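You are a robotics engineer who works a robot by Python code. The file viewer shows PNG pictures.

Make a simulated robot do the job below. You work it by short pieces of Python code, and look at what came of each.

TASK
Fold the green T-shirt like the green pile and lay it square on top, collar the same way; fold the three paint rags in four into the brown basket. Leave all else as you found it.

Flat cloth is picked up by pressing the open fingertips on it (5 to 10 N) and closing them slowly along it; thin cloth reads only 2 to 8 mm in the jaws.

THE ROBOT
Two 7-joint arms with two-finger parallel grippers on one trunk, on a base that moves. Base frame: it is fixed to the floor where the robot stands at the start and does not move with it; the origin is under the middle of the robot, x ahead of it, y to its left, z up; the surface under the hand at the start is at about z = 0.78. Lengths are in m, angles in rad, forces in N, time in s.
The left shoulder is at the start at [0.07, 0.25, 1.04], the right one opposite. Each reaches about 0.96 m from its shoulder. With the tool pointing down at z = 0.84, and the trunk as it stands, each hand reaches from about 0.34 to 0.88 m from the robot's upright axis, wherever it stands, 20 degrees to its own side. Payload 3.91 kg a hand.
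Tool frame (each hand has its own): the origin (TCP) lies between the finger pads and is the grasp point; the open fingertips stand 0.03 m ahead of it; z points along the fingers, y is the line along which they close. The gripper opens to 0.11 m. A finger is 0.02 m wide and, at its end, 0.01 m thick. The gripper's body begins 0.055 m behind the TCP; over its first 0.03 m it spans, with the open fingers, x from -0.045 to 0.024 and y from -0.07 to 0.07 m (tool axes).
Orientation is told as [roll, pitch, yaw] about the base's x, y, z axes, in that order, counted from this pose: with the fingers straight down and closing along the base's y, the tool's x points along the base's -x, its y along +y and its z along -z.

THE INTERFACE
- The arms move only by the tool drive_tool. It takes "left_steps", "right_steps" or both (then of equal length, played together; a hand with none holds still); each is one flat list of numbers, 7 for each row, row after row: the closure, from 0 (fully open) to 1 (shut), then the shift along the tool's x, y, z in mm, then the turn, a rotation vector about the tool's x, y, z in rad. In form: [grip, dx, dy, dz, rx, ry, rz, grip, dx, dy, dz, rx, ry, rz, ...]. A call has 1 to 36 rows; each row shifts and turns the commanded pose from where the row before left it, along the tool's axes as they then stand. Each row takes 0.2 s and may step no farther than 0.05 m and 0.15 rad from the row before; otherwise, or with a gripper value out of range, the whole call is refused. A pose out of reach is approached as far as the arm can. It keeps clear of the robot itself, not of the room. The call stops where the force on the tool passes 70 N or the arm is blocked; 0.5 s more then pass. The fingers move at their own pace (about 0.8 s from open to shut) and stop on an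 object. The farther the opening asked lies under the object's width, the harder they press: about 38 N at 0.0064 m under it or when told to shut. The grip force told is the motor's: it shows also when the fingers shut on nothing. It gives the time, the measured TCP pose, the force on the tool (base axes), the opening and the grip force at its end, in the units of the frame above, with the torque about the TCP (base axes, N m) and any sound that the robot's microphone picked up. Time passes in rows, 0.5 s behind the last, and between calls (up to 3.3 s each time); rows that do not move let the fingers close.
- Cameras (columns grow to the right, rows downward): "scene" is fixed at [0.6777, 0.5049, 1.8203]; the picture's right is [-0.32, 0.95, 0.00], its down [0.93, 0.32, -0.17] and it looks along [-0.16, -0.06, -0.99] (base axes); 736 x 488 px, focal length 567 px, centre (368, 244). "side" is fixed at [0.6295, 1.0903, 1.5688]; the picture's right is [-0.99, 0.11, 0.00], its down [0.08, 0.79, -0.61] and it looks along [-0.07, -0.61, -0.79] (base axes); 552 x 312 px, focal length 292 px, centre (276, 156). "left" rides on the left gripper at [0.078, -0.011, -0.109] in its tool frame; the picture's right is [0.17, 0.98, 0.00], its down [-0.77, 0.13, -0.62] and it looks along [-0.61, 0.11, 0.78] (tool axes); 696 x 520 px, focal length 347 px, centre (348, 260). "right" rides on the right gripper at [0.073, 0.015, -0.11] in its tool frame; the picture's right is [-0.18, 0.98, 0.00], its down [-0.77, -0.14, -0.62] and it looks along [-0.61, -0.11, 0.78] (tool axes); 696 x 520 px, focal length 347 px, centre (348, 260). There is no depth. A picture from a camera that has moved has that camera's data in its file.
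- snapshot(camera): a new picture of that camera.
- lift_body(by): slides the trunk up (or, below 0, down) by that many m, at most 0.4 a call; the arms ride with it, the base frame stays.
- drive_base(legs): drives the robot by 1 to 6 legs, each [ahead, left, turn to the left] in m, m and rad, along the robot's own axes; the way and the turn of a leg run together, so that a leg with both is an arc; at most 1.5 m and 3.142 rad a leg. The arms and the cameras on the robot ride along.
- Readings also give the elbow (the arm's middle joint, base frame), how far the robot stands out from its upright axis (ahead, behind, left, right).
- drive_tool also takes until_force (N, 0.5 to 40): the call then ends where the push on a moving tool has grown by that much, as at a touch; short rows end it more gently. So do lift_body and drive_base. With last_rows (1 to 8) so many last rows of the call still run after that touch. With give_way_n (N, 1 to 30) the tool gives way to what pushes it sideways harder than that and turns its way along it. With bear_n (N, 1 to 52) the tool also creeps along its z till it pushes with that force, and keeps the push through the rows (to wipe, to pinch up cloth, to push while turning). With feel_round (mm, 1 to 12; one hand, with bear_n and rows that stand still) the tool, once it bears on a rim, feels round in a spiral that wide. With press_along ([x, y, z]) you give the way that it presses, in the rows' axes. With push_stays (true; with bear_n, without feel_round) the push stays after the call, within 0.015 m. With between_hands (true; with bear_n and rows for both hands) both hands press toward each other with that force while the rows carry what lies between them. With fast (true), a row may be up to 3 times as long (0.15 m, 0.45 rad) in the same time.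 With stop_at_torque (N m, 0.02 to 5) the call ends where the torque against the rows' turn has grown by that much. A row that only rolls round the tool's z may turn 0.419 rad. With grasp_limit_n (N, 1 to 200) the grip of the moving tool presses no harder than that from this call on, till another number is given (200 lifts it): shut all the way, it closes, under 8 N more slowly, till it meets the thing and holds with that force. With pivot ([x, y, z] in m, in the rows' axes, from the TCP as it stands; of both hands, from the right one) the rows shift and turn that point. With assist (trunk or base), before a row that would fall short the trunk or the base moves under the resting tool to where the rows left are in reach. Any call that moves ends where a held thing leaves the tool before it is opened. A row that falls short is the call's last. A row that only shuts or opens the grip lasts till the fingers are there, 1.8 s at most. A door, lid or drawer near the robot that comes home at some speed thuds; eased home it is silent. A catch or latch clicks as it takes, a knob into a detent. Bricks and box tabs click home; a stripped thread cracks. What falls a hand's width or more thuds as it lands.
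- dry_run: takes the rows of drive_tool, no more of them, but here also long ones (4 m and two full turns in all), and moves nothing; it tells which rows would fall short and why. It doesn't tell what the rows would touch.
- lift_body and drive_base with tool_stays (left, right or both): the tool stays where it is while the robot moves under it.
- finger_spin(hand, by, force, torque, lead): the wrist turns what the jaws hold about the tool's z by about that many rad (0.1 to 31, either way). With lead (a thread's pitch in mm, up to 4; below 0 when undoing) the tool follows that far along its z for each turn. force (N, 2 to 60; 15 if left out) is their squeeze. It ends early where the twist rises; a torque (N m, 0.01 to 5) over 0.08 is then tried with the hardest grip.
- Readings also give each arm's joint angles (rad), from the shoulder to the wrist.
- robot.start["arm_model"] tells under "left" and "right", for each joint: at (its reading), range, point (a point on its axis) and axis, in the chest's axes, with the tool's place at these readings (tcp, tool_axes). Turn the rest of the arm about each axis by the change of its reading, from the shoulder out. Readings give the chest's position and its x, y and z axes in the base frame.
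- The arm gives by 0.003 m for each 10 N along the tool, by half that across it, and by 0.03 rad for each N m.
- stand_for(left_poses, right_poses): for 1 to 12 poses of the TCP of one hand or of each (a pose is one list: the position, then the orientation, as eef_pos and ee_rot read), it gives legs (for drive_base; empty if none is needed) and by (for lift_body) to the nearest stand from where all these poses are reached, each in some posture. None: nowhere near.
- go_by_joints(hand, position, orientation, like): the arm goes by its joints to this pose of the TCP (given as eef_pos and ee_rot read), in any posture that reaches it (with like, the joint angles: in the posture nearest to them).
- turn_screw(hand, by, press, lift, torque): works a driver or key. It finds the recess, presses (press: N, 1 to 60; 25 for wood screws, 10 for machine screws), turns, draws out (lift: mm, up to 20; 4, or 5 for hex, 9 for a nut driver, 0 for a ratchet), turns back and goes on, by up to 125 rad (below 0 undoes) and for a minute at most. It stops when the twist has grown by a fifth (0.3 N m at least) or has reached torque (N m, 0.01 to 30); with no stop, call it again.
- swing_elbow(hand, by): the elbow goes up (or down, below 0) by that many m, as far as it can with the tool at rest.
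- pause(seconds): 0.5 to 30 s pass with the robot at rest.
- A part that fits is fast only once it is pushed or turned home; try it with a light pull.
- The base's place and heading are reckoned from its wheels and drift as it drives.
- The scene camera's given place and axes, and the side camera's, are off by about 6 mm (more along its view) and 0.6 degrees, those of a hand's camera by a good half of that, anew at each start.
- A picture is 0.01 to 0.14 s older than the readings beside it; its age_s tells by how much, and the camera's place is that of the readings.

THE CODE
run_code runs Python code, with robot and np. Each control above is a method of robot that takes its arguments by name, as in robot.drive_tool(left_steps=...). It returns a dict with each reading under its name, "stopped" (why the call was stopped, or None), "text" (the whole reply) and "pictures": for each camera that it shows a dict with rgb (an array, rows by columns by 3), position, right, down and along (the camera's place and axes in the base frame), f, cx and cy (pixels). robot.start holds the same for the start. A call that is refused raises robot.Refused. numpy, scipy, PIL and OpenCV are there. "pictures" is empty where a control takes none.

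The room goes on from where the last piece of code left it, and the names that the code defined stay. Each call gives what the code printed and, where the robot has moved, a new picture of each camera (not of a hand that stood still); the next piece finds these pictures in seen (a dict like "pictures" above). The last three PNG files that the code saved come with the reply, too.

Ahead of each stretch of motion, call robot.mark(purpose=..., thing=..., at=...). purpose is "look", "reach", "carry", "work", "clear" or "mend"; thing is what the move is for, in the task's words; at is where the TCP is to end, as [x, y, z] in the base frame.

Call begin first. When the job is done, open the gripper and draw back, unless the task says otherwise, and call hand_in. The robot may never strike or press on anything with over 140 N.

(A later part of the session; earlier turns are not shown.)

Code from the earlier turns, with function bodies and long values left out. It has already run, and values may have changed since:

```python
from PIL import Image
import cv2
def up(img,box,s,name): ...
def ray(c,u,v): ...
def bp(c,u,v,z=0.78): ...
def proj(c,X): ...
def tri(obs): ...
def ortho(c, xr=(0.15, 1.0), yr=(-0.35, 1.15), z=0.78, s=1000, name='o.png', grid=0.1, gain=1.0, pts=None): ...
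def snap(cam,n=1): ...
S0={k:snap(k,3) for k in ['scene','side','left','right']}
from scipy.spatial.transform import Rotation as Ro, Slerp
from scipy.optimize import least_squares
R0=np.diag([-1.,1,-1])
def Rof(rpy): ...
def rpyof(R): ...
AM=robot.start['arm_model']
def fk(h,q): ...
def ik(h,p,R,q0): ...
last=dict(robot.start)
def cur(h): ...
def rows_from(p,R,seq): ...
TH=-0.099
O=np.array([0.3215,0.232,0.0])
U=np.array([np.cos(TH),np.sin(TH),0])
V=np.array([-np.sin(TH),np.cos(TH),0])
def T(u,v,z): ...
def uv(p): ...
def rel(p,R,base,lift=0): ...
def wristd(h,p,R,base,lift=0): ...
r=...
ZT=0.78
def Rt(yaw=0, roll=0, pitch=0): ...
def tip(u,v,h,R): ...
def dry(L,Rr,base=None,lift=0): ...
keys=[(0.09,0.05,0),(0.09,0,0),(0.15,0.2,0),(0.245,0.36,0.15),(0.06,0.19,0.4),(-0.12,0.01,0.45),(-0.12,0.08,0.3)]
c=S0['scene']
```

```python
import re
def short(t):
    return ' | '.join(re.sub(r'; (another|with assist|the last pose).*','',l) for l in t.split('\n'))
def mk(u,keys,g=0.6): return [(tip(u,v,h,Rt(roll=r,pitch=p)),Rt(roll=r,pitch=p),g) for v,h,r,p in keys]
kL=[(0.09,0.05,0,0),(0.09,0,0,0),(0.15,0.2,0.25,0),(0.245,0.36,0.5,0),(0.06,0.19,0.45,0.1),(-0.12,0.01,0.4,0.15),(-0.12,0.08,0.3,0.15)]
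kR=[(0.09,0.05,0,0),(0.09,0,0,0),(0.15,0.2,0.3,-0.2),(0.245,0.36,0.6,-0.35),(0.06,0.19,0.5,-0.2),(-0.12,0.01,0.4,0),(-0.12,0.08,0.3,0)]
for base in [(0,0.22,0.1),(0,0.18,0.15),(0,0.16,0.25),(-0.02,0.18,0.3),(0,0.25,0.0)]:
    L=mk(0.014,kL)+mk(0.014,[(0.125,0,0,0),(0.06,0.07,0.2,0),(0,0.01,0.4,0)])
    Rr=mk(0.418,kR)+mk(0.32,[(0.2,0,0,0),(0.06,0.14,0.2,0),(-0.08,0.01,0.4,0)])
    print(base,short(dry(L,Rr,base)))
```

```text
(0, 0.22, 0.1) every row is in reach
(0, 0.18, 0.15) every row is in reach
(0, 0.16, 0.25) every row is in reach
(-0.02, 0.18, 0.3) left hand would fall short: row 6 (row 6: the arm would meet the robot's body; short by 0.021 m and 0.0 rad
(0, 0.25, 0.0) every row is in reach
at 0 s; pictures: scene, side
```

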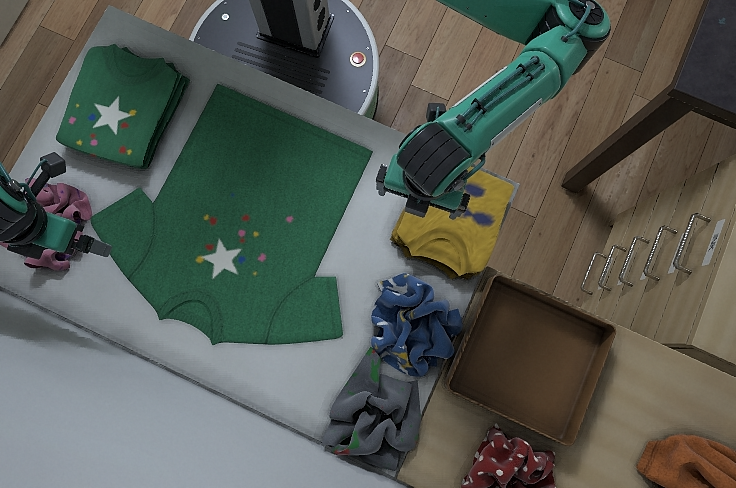

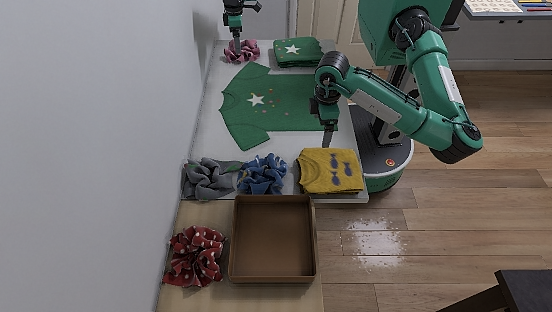

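```python
from scipy.interpolate import PchipInterpolator
def upd(r,show=True):
    global last
    last.update({k:v for k,v in r.items() if k not in('pictures','text')})
    if show:
        print('t',r.get('time_s'),'stopped',r.get('stopped'),'base',r.get('robot x, y, heading'))
        for h in('left','right'):
            p,R=cur(h); tp=p+R[:,2]*0.03
            print(' ',h,'tcp',np.round(p,4),'tip uvh',np.round(uv(tp),4),round(tp[2]-ZT,4),'rpy',last[h+'_ee_rot'],'F',last[h+'_contact_force'],'gap',last[h+'_finger_gap'],'gf',last[h+'_grasp_force'])
        extra=[l for l in r['text'].split('\n') if not re.match(r'(left_|right_|time_s|trunk travel|robot x|stands out|chest|at \d)',l)]
        if extra: print('  TEXT:',extra)
    return r
G={'left':0.0,'right':0.0}
def plan(keys,step=0.035,rot=0.11,ease=True):
    # keys: {hand:[(p,R,g),...]} of equal length; smooth path from the present pose through all keys
    hs=list(keys); n=len(keys[hs[0]])
    K={h:[(*cur(h),G[h])]+list(keys[h]) for h in hs}
    seg=[max(max(np.linalg.norm(np.array(K[h][i+1][0])-K[h][i][0])/step,Ro.from_matrix(K[h][i][1].T@K[h][i+1][1]).magnitude()/rot,0.3) for h in hs) for i in range(n)]
    t=np.r_[0,np.cumsum(seg)]; tt=np.linspace(0,t[-1],600)
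    F={}
    for h in hs:
        pp=PchipInterpolator(t,np.array([k[0] for k in K[h]])) if n>1 else (lambda x,h=h:np.array(K[h][0][0])+(np.array(K[h][1][0])-K[h][0][0])*(np.atleast_1d(x)/t[-1])[:,None])
        F[h]=(pp,Slerp(t,Ro.from_matrix([k[1] for k in K[h]])),[k[2] for k in K[h]])
    d=np.zeros(len(tt)-1)
    for h in hs:
        d=np.maximum(d,np.linalg.norm(np.diff(F[h][0](tt),axis=0),axis=1)/step)
        Rs=F[h][1](tt); d=np.maximum(d,(Rs[:-1].inv()*Rs[1:]).magnitude()/rot)
    s=np.r_[0,np.cumsum(d+1e-9)]
    if ease and s[-1]>2.5:
        m=int(np.ceil(s[-1]+1.0)); w=np.ones(m); w[0]=0.55; w[-1]=0.45
    else:
        m=max(1,int(np.ceil(s[-1]))); w=np.ones(m)
    ts=np.minimum(np.interp(np.cumsum(w)/w.sum()*s[-1],s,tt),t[-1])
    return {h:[(F[h][0](np.array([x]))[0],F[h][1](x).as_matrix(),float(np.clip(np.interp(x,t,F[h][2]),0,1))) for x in ts] for h in hs}
def run(seqs,check=True,show=True,**kw):
    hs=list(seqs); n=len(seqs[hs[0]])
    rows={h:rows_from(*cur(h),seqs[h]) for h in hs}
    if check:
        if n<=36: t=robot.dry_run(**{h+'_steps':rows[h] for h in hs})['text']
        else:
            idx=np.unique(np.linspace(0,n-1,36).round().astype(int))
            t=robot.dry_run(**{h+'_steps':rows_from(*cur(h),[seqs[h][i] for i in idx]) for h in hs})['text']
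        if 'every row is in reach' not in t: raise RuntimeError('NOT RUN: '+t)
    for a in range(0,n,36):
        r=robot.drive_tool(**{h+'_steps':rows[h][a*7:(a+36)*7] for h in hs},**kw)
        for h in hs: G[h]=seqs[h][min(a+35,n-1)][2]
        upd(r,show and (a+36>=n or r['stopped'] is not None))
        if r['stopped']: break
    return r
def move(left=None,right=None,step=0.04,rot=0.12,check=True,show=True,**kw):
    keys={h:k for h,k in(('left',left),('right',right)) if k is not None}
    return run(plan(keys,step,rot),check,show,**kw)
def gg(gap): return 1-gap/0.11
robot.mark(purpose='reach',thing='green T-shirt',at=list(T(0.418,0.09,0.81)))
r=upd(robot.drive_base(legs=[[0.01,0.21,0.08]],tool_stays='left'))
print(r['text'])
```

```text
t 4.7 stopped None base [0.0013, 0.208, 0.079]
  left tcp [0.4357 0.5065 0.9437] tip uvh [0.0864 0.2847] 0.1337 rpy [0.009, 0.002, 0.005] F [-0.2, 0.0, -0.1] gap 0.11 gf 0.1
  right tcp [0.6747 0.2558 0.9333] tip uvh [0.3491 0.0587] 0.1233 rpy [0.004, 0.0, 0.077] F [-0.3, -0.3, -0.3] gap 0.11 gf 0.1
time_s: 4.7
left_eef_pos: [0.4357, 0.5065, 0.9437]
left_ee_rot: [0.009, 0.002, 0.005]
left_contact_force: [-0.2, 0.0, -0.1]
left_torque: [0.01, -0.02, -0.01]
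left_finger_gap: 0.11
left_grasp_force: 0.1
left_joint angles: [1.267, 0.939, -0.908, 2.176, 1.653, -2.021, 1.126]
left_elbow: [0.2691, 0.7951, 0.9769]
right_eef_pos: [0.6747, 0.2558, 0.9333]
right_ee_rot: [0.004, 0.0, 0.077]
right_contact_force: [-0.3, -0.3, -0.3]
right_torque: [0.03, -0.05, 0.0]
right_finger_gap: 0.11
right_grasp_force: 0.1
right_joint angles: [1.606, 0.194, -1.386, 1.222, -1.606, 1.756, -2.115]
right_elbow: [0.489, -0.0619, 1.057]
trunk travel left (down, up): [-0.474, 0.466]
robot x, y, heading: [0.0013, 0.208, 0.079]
stands out: [0.73, 0.29, 0.65, 0.39]
chest position: [0.0053, 0.2113, 1.0392]
chest axes: [[0.9972, 0.0751, -0.0043], [-0.0752, 0.9972, -0.0016], [0.0041, 0.002, 1.0]]
at 5 s; pictures: scene, right, side
```

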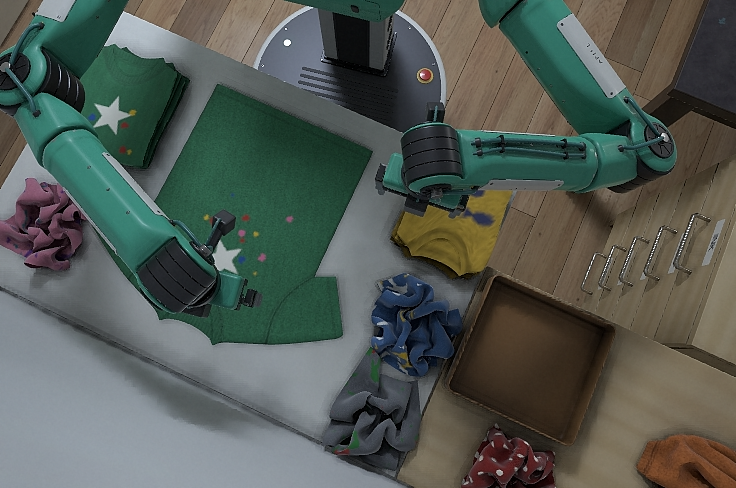

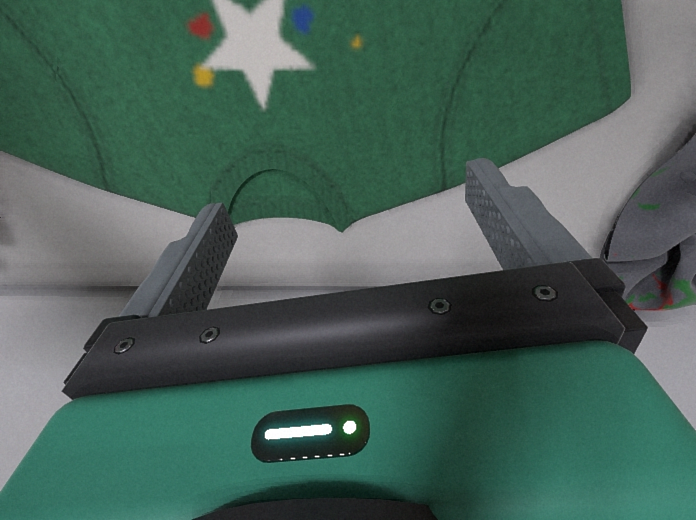

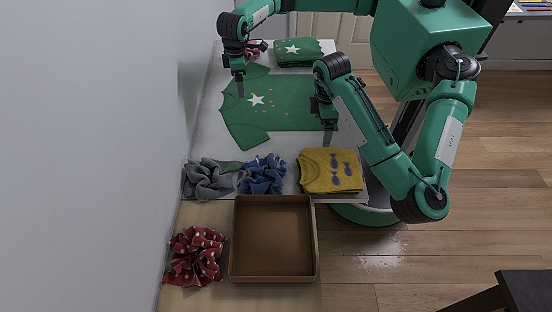

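```python
OFF={'scene':np.array([0.005,0.002,0.]),'side':np.array([0.008,0.006,0.])}
def cam(name,n=2):
    c=snap(name,n); c['position']=np.array(c['position'])+OFF.get(name,0); return c
def orth(c,ur=(-0.08,0.56),vr=(-0.45,0.45),h=0.0,s=1500,name='a.png',grid=0.05,gain=1.35,pts=None):
    H=int((ur[1]-ur[0])*s);W=int((vr[1]-vr[0])*s)
    us=ur[1]-np.arange(H)/s; vs=vr[1]-np.arange(W)/s
    X=O+us[:,None,None]*U+vs[None,:,None]*V+np.array([0,0,ZT+h])
    q=proj(c,X).astype(np.float32)
    q[((X-np.array(c['position']))@np.array(c['along']))<=0]=-10
    im=cv2.remap(np.asarray(c['rgb']).astype(np.uint8),q[...,0],q[...,1],cv2.INTER_CUBIC)
    im=np.clip(im.astype(float)*gain,0,255).astype(np.uint8).copy(); raw=im.copy()
    if grid:
        ov=im.copy()
        for x in np.arange(np.ceil(ur[0]/grid-1e-6)*grid,ur[1],grid):
            r=int(round((ur[1]-x)*s)); cv2.line(ov,(0,r),(W,r),(255,255,0),1)
            for I in(im,ov): cv2.putText(I,'%.2f'%x,(2,r-2),0,0.45,(255,60,0),1)
        for y in np.arange(np.ceil(vr[0]/grid-1e-6)*grid,vr[1],grid):
            r=int(round((vr[1]-y)*s)); cv2.line(ov,(r,0),(r,H),(255,255,0),1)
            for I in(im,ov): cv2.putText(I,'%.2f'%y,(r+2,12),0,0.45,(255,60,0),1)
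        im=cv2.addWeighted(im,0.75,ov,0.25,0)
    if pts is not None:
        for p in pts: cv2.circle(im,(int((vr[1]-p[1])*s),int((ur[1]-p[0])*s)),5,(255,0,0),1)
    if name: Image.fromarray(im).save(name)
    return raw
c=dict(S0['scene']); c['position']=c['position']+OFF['scene']; SC0=c
orth(SC0,name='a.png')
orth(cam('right'),name='b.png',ur=(0.2,0.56),vr=(-0.3,0.35),s=2000)
```

```text
at 5 s; pictures: a.png, b.png
```

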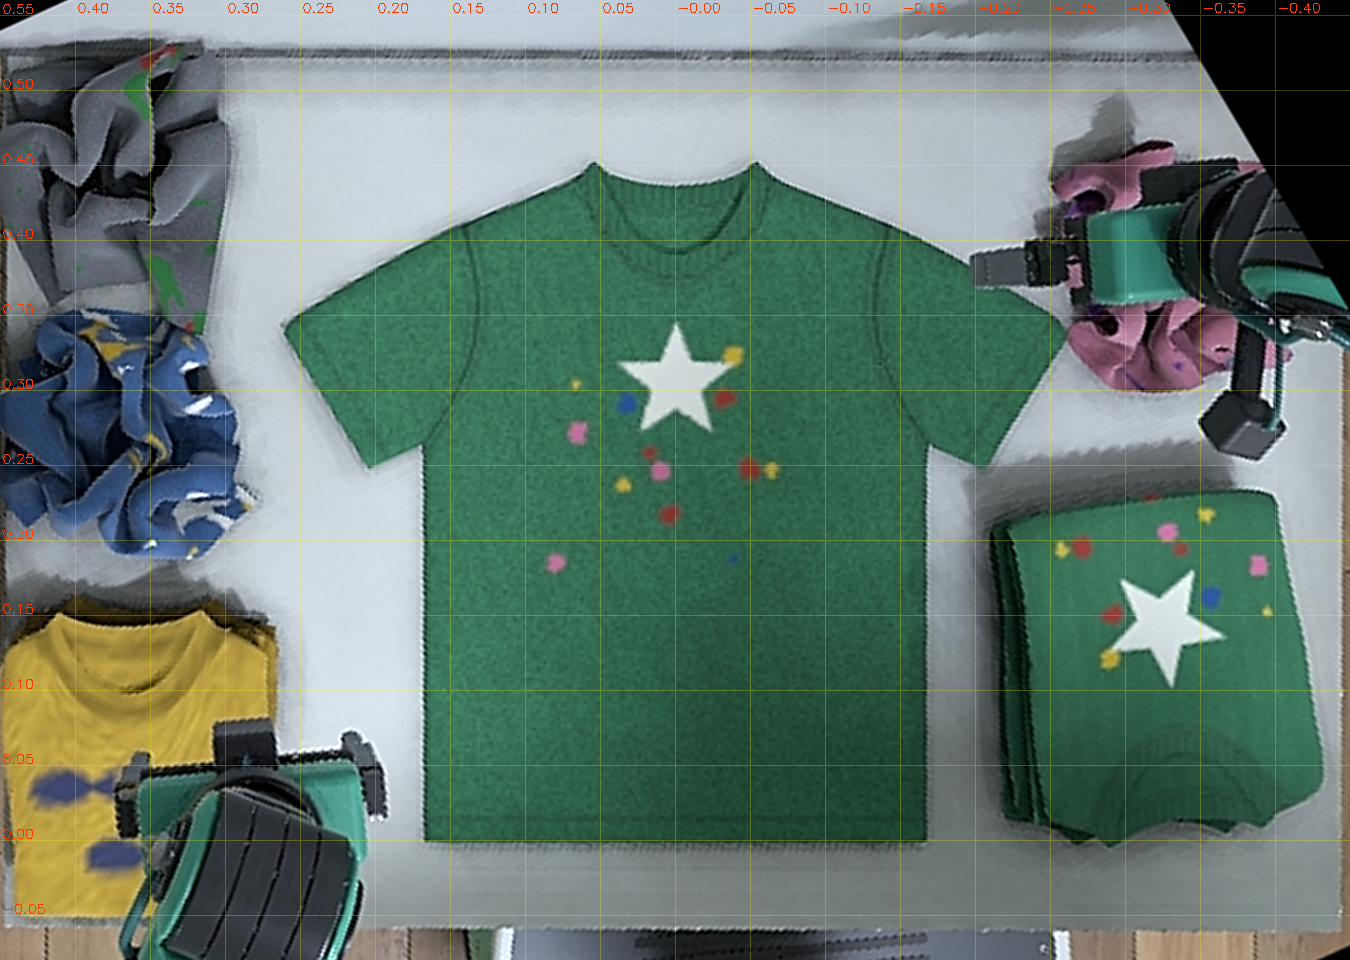

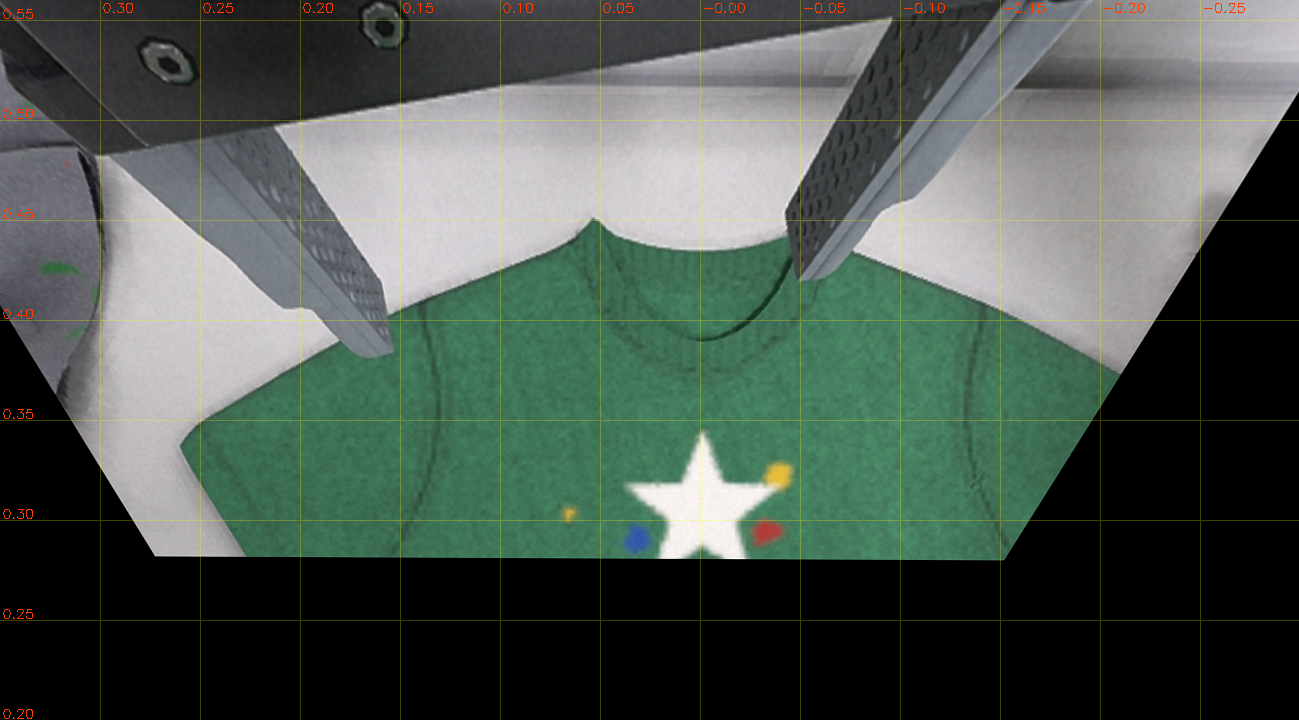

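```python
Rv=Rt()
robot.mark(purpose='reach',thing='green T-shirt',at=list(tip(0.412,0.09,0.0,Rv)))
g=gg(0.046)
r=move(left=[(tip(0.02,0.11,0.06,Rv),Rv,g),(tip(0.015,0.09,0.012,Rv),Rv,g)],
       right=[(tip(0.405,0.087,0.05,Rv),Rv,g),(tip(0.412,0.09,0.012,Rv),Rv,g)])
print(last['left_joint angles'],last['right_joint angles'])
```

```text
t 7.3 stopped None base [0.0013, 0.2078, 0.079]
  left tcp [0.3452 0.3188 0.8233] tip uvh [0.015  0.0887] 0.0133 rpy [0.0, 0.0, -0.098] F [0.0, 0.3, 0.0] gap 0.0459 gf 0.0
  right tcp [0.7399 0.2795 0.8235] tip uvh [0.4116 0.0887] 0.0135 rpy [0.002, 0.002, -0.095] F [-0.3, 0.2, -0.3] gap 0.0459 gf 0.1
  TEXT: ["left joints allow a turn about the tool's z of: [4.538, -1.396]", "right joints allow a turn about the tool's z of: [5.236, -0.698]"]
[1.393, 0.56, -1.484, 2.379, 1.457, -1.676, 1.635] [1.492, 0.03, -1.464, 0.848, -1.698, 1.593, -2.159]
at 7 s; pictures: scene, right, left, side
```

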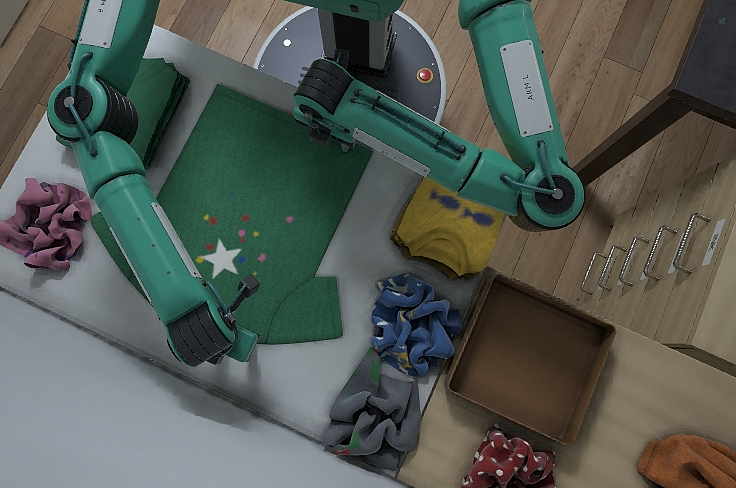

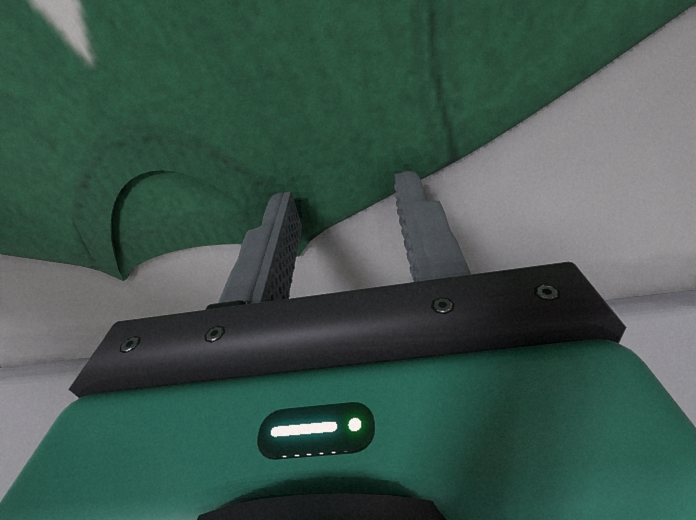

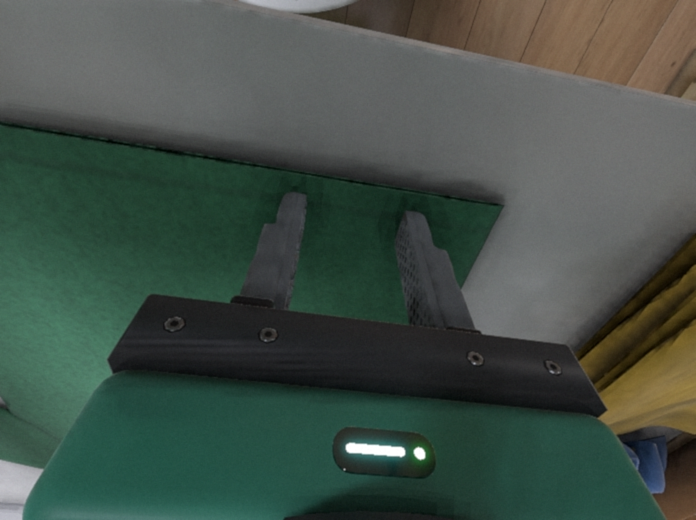

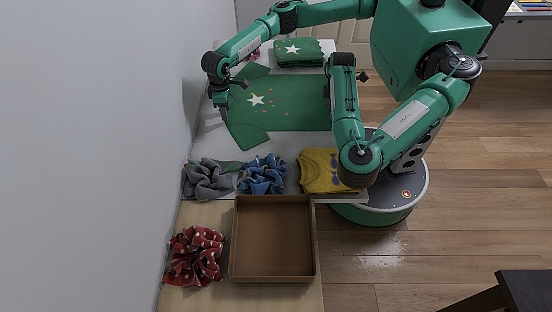

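```python
def still(hs,gs,**kw):
    r=robot.drive_tool(**{h+'_steps':sum([[float(g),0,0,0,0,0,0] for g in (gs[h] if isinstance(gs,dict) else gs)],[]) for h in hs},**kw)
    for h in hs: G[h]=float((gs[h] if isinstance(gs,dict) else gs)[-1])
    return upd(r)
robot.mark(purpose='reach',thing='green T-shirt',at=list(tip(0.412,0.09,0.0,Rv)))
r=still(['left','right'],[g]*3,bear_n=7)
ok=all(last[h+'_contact_force'][2]>4 for h in('left','right'))
if ok:
    r=still(['left','right'],list(np.linspace(g,1,9)[1:])+[1,1],bear_n=7)
```

```text
t 8.4 stopped None base [0.0013, 0.2078, 0.079]
  left tcp [0.3449 0.319  0.8165] tip uvh [0.0146 0.0889] 0.0065 rpy [0.0, 0.002, -0.098] F [-0.3, 0.1, -0.1] gap 0.0459 gf 0.1
  right tcp [0.7397 0.2799 0.8142] tip uvh [0.4113 0.0891] 0.0042 rpy [0.002, 0.003, -0.095] F [-0.3, -0.2, 0.9] gap 0.0459 gf 0.1
  TEXT: ["left joints allow a turn about the tool's z of: [4.538, -1.396]", "right joints allow a turn about the tool's z of: [5.236, -0.698]"]
at 8 s; pictures: scene, right, left, side
```

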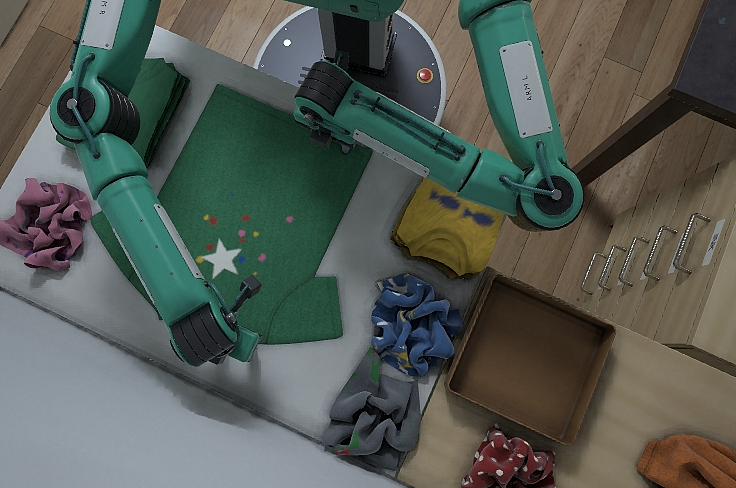

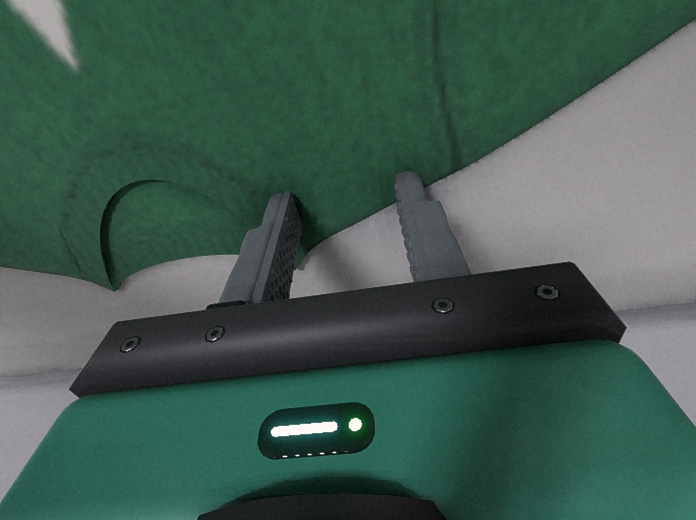

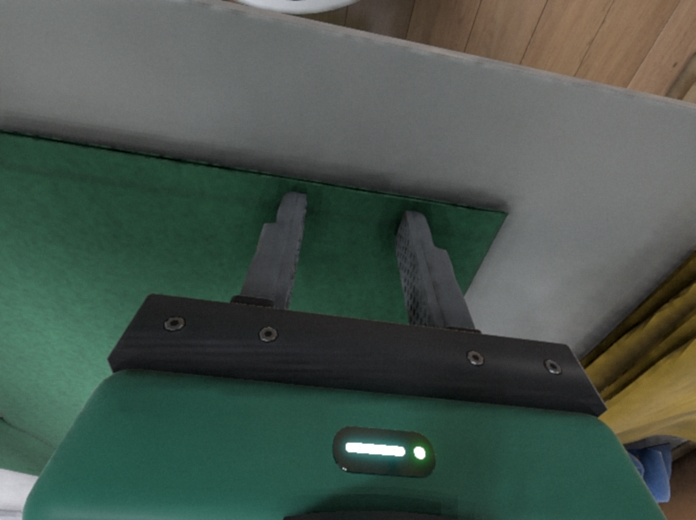

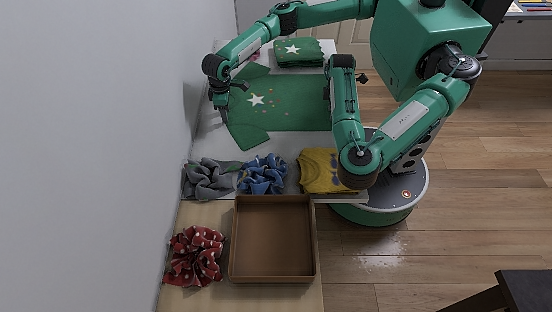

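```python
r=still(['left','right'],[g]*6,bear_n=7)
ok=all(last[h+'_contact_force'][2]>4 for h in('left','right'))
if ok:
    r=still(['left','right'],list(np.linspace(g,1,9)[1:])+[1,1],bear_n=7)
```

```text
t 9.8 stopped None base [0.0013, 0.2078, 0.079]
  left tcp [0.3447 0.3189 0.8129] tip uvh [0.0145 0.0888] 0.0029 rpy [0.001, -0.001, -0.098] F [0.2, 0.2, 8.2] gap 0.0459 gf 0.1
  right tcp [0.7394 0.28   0.8135] tip uvh [0.411  0.0891] 0.0035 rpy [0.0, 0.002, -0.101] F [-0.7, 0.1, 6.5] gap 0.0459 gf 0.0
  TEXT: ["left joints allow a turn about the tool's z of: [4.538, -1.396]", "right joints allow a turn about the tool's z of: [5.236, -0.698]"]
t 13.6 stopped None base [0.0013, 0.2078, 0.079]
  left tcp [0.3446 0.3192 0.813 ] tip uvh [0.0144 0.089 ] 0.003 rpy [-0.002, -0.002, -0.1] F [0.5, 0.0, 7.4] gap 0.0031 gf 37.9
  right tcp [0.7391 0.2801 0.8136] tip uvh [0.4109 0.0891] 0.0036 rpy [0.0, -0.002, -0.096] F [-0.8, 0.6, 7.4] gap 0.0034 gf 38.0
  TEXT: ["left joints allow a turn about the tool's z of: [4.538, -1.396]", "right joints allow a turn about the tool's z of: [5.236, -0.698]"]
at 14 s; pictures: scene, right, left, side
```

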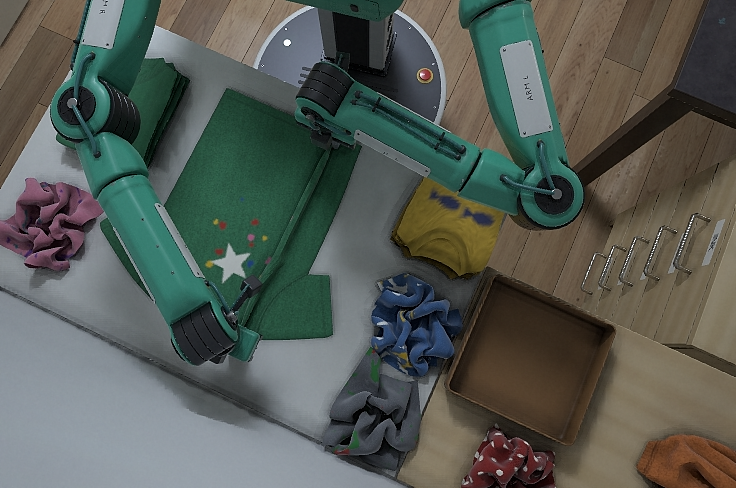

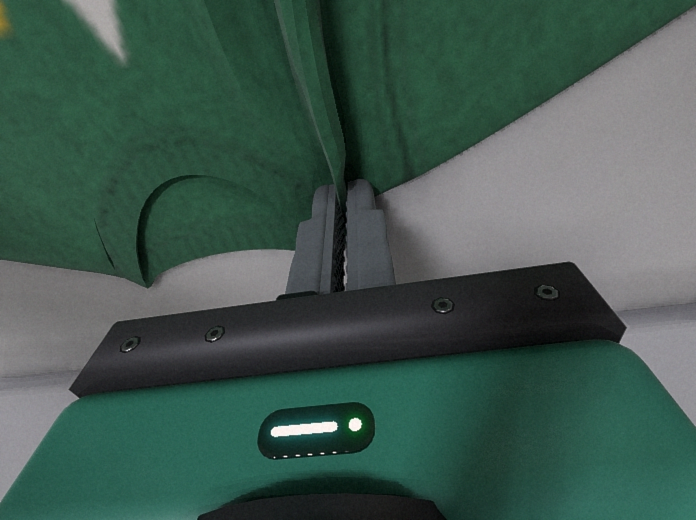

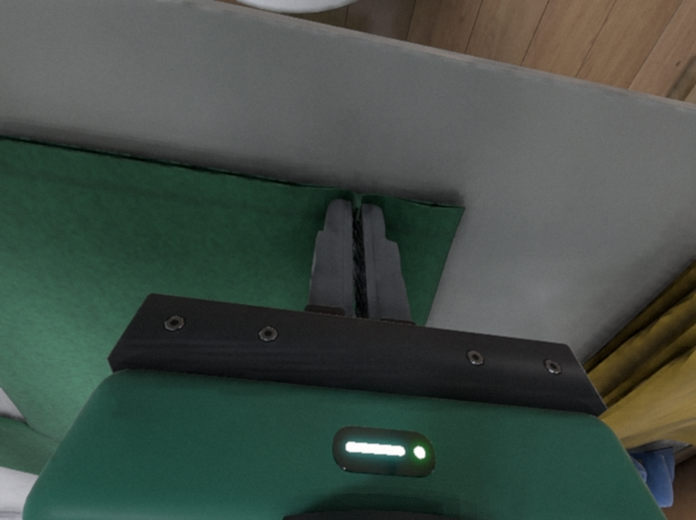

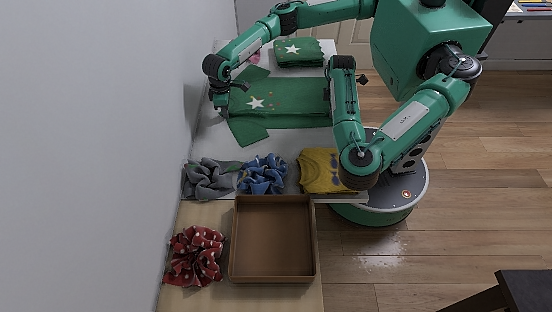

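```python
uL,uR=0.0144,0.411
robot.mark(purpose='work',thing='green T-shirt',at=list(tip(uR,-0.12,0.012,Rt(roll=0.4))))
r=move(left=mk(uL,[(0.092,0.04,0.0,0),(0.11,0.11,0.12,0)],1),right=mk(uR,[(0.092,0.04,0.0,0),(0.11,0.11,0.14,-0.1)],1),step=0.025)
```

```text
t 15.4 stopped None base [0.0013, 0.2078, 0.079]
  left tcp [0.3469 0.3359 0.9172] tip uvh [0.0149 0.1096] 0.1074 rpy [0.122, 0.005, -0.097] F [0.2, -0.1, -0.3] gap 0.0031 gf 37.9
  right tcp [0.7386 0.2965 0.9163] tip uvh [0.4116 0.1096] 0.1067 rpy [0.14, -0.098, -0.105] F [-0.5, 0.4, -0.7] gap 0.0034 gf 38.0
  TEXT: ["left joints allow a turn about the tool's z of: [4.712, -1.396]", "right joints allow a turn about the tool's z of: [5.061, -0.873]"]
at 16 s; pictures: scene, right, left, side
```

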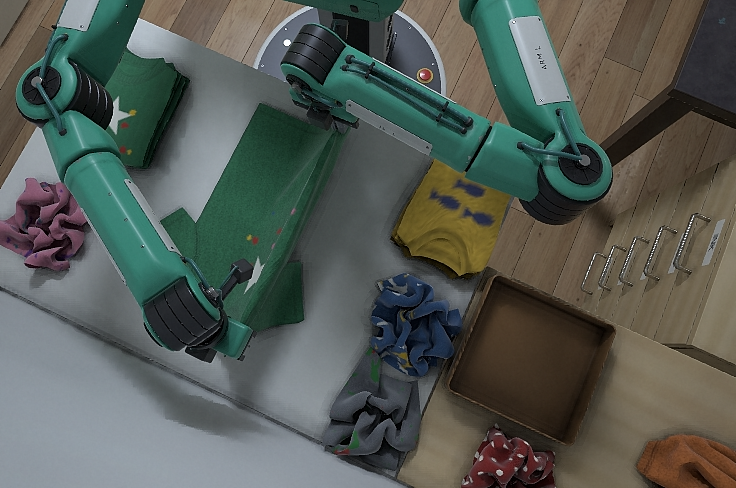

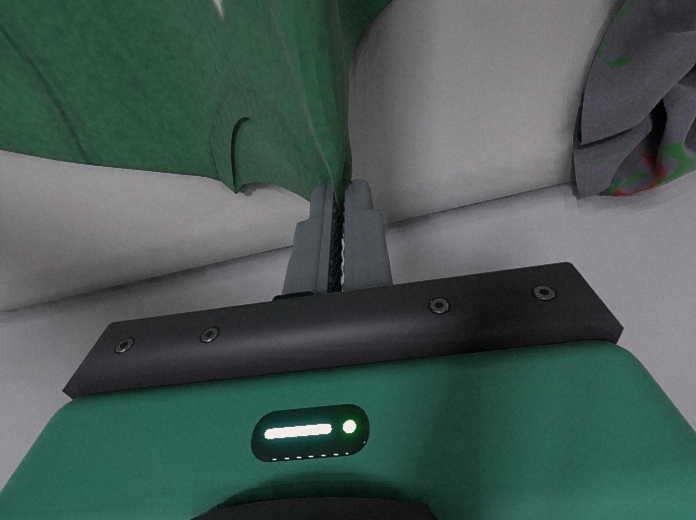

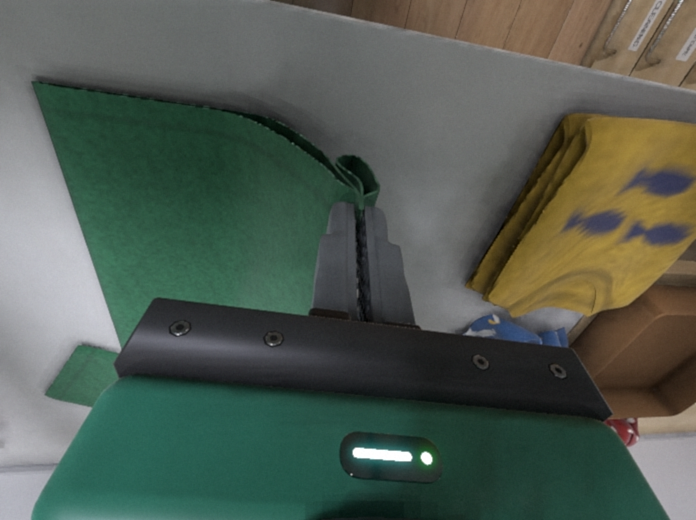

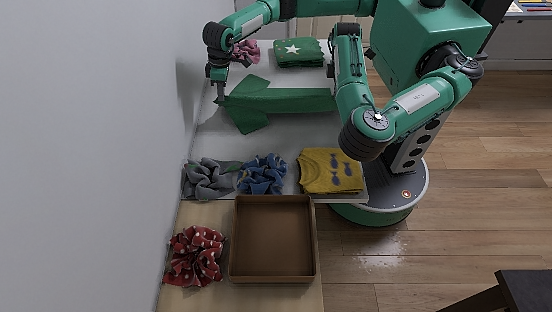

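```python
r=move(left=mk(uL,[(0.16,0.22,0.3,0),(0.245,0.365,0.5,0)],1),right=mk(uR+0.001,[(0.16,0.22,0.35,-0.22),(0.245,0.365,0.6,-0.35)],1),step=0.028)
up(cam('side')['rgb'],(140,0,420,220),4,'a.png')
```

```text
t 22.4 stopped None base [0.0013, 0.2078, 0.079]
  left tcp [0.3572 0.4595 1.1711] tip uvh [0.0132 0.2444] 0.3648 rpy [0.502, -0.006, -0.098] F [0.5, 0.0, -0.6] gap 0.0031 gf 37.7
  right tcp [0.7451 0.4193 1.168 ] tip uvh [0.4114 0.2452] 0.3647 rpy [0.599, -0.349, -0.096] F [-0.7, 0.1, -0.4] gap 0.0034 gf 38.3
  TEXT: ["left joints allow a turn about the tool's z of: [4.014, -2.094]", "right joints allow a turn about the tool's z of: [5.236, -0.698]"]
at 23 s; pictures: scene, right, left, side, a.png
```

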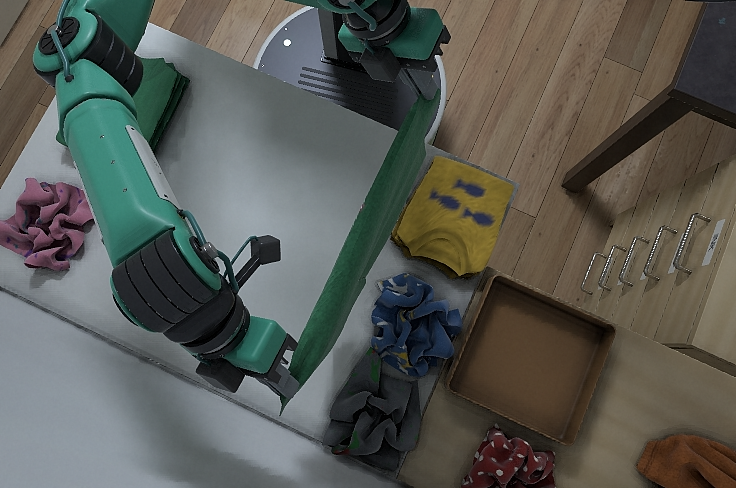

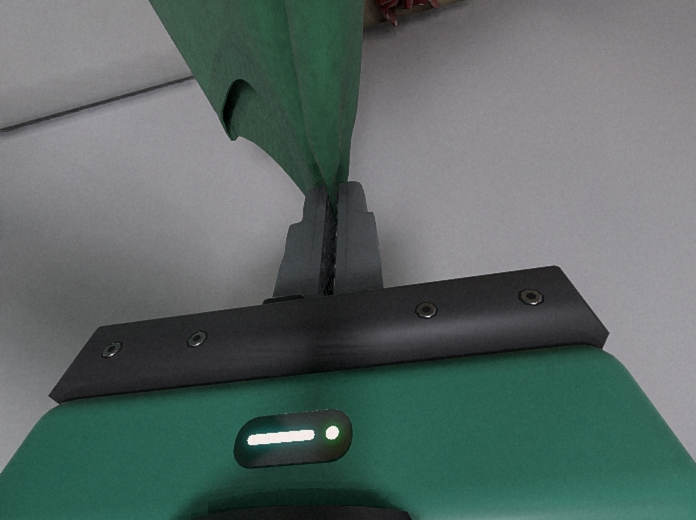

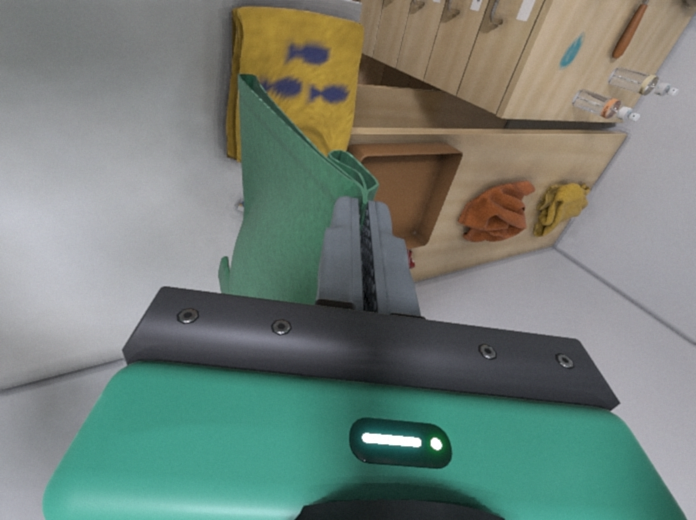

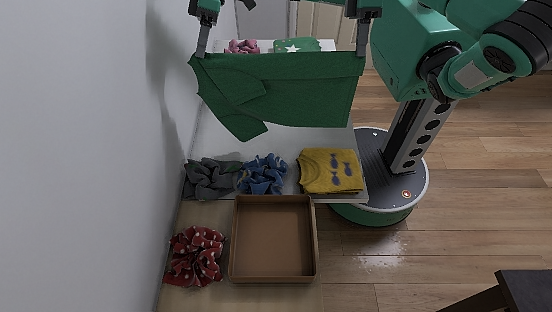

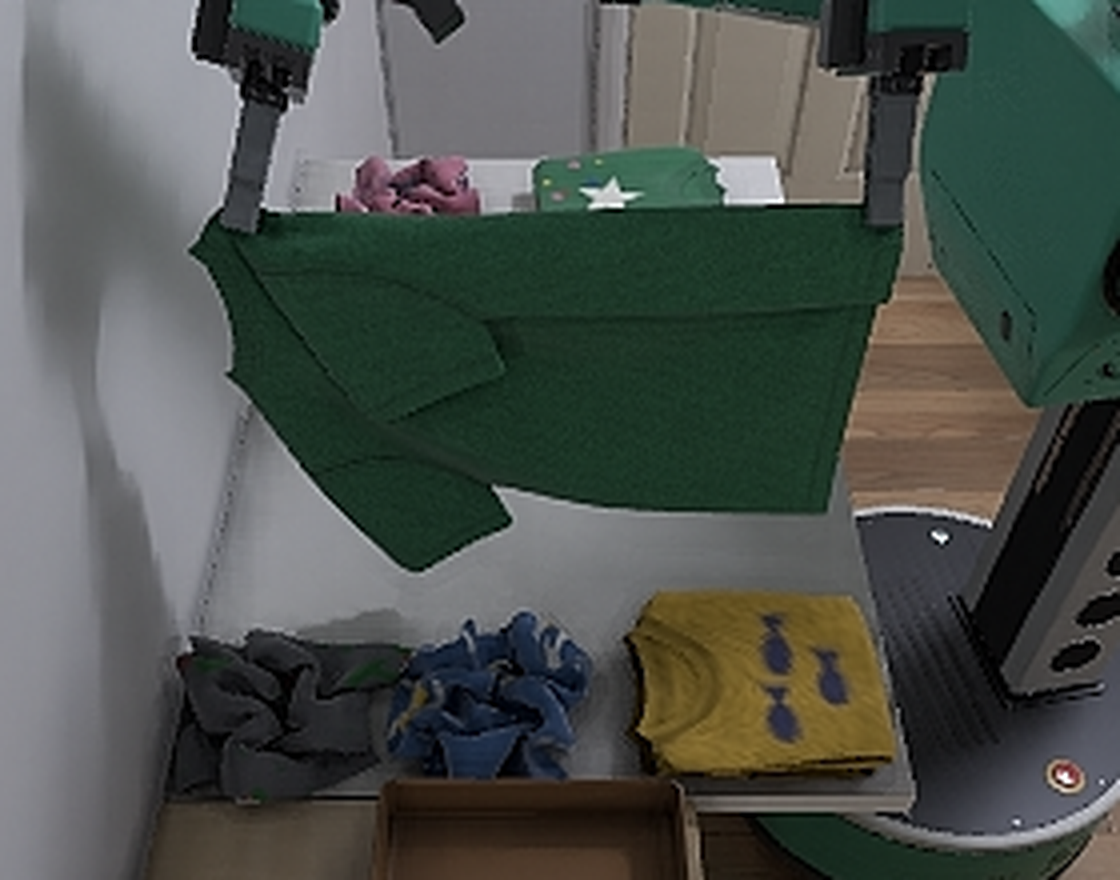

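```python
r=move(left=mk(uL,[(0.225,0.33,0.5,0),(0.18,0.29,0.5,0.03),(0.03,0.16,0.45,0.1),(-0.075,0.05,0.42,0.14),(-0.12,0.012,0.4,0.15)],1),
       right=mk(uR+0.001,[(0.225,0.33,0.6,-0.33),(0.18,0.29,0.58,-0.3),(0.03,0.16,0.5,-0.17),(-0.075,0.05,0.42,-0.04),(-0.12,0.012,0.4,0)],1),step=0.024)
orth(cam('scene'),name='a.png')
up(cam('side')['rgb'],(140,0,420,220),4,'b.png')
```

```text
t 29.9 stopped None base [0.0013, 0.2078, 0.079]
  left tcp [0.3262 0.0996 0.8202] tip uvh [ 0.0136 -0.1195] 0.0129 rpy [0.405, 0.152, -0.099] F [-0.3, -0.1, 1.0] gap 0.0031 gf 37.8
  right tcp [0.7192 0.0602 0.8185] tip uvh [ 0.4127 -0.1199] 0.0109 rpy [0.401, 0.0, -0.096] F [-0.6, 0.1, 0.4] gap 0.0034 gf 38.0
  TEXT: ["left joints allow a turn about the tool's z of: [4.712, -0.698]", "right joints allow a turn about the tool's z of: [5.236, -0.524]"]
at 30 s; pictures: scene, right, left, side, a.png, b.png
```

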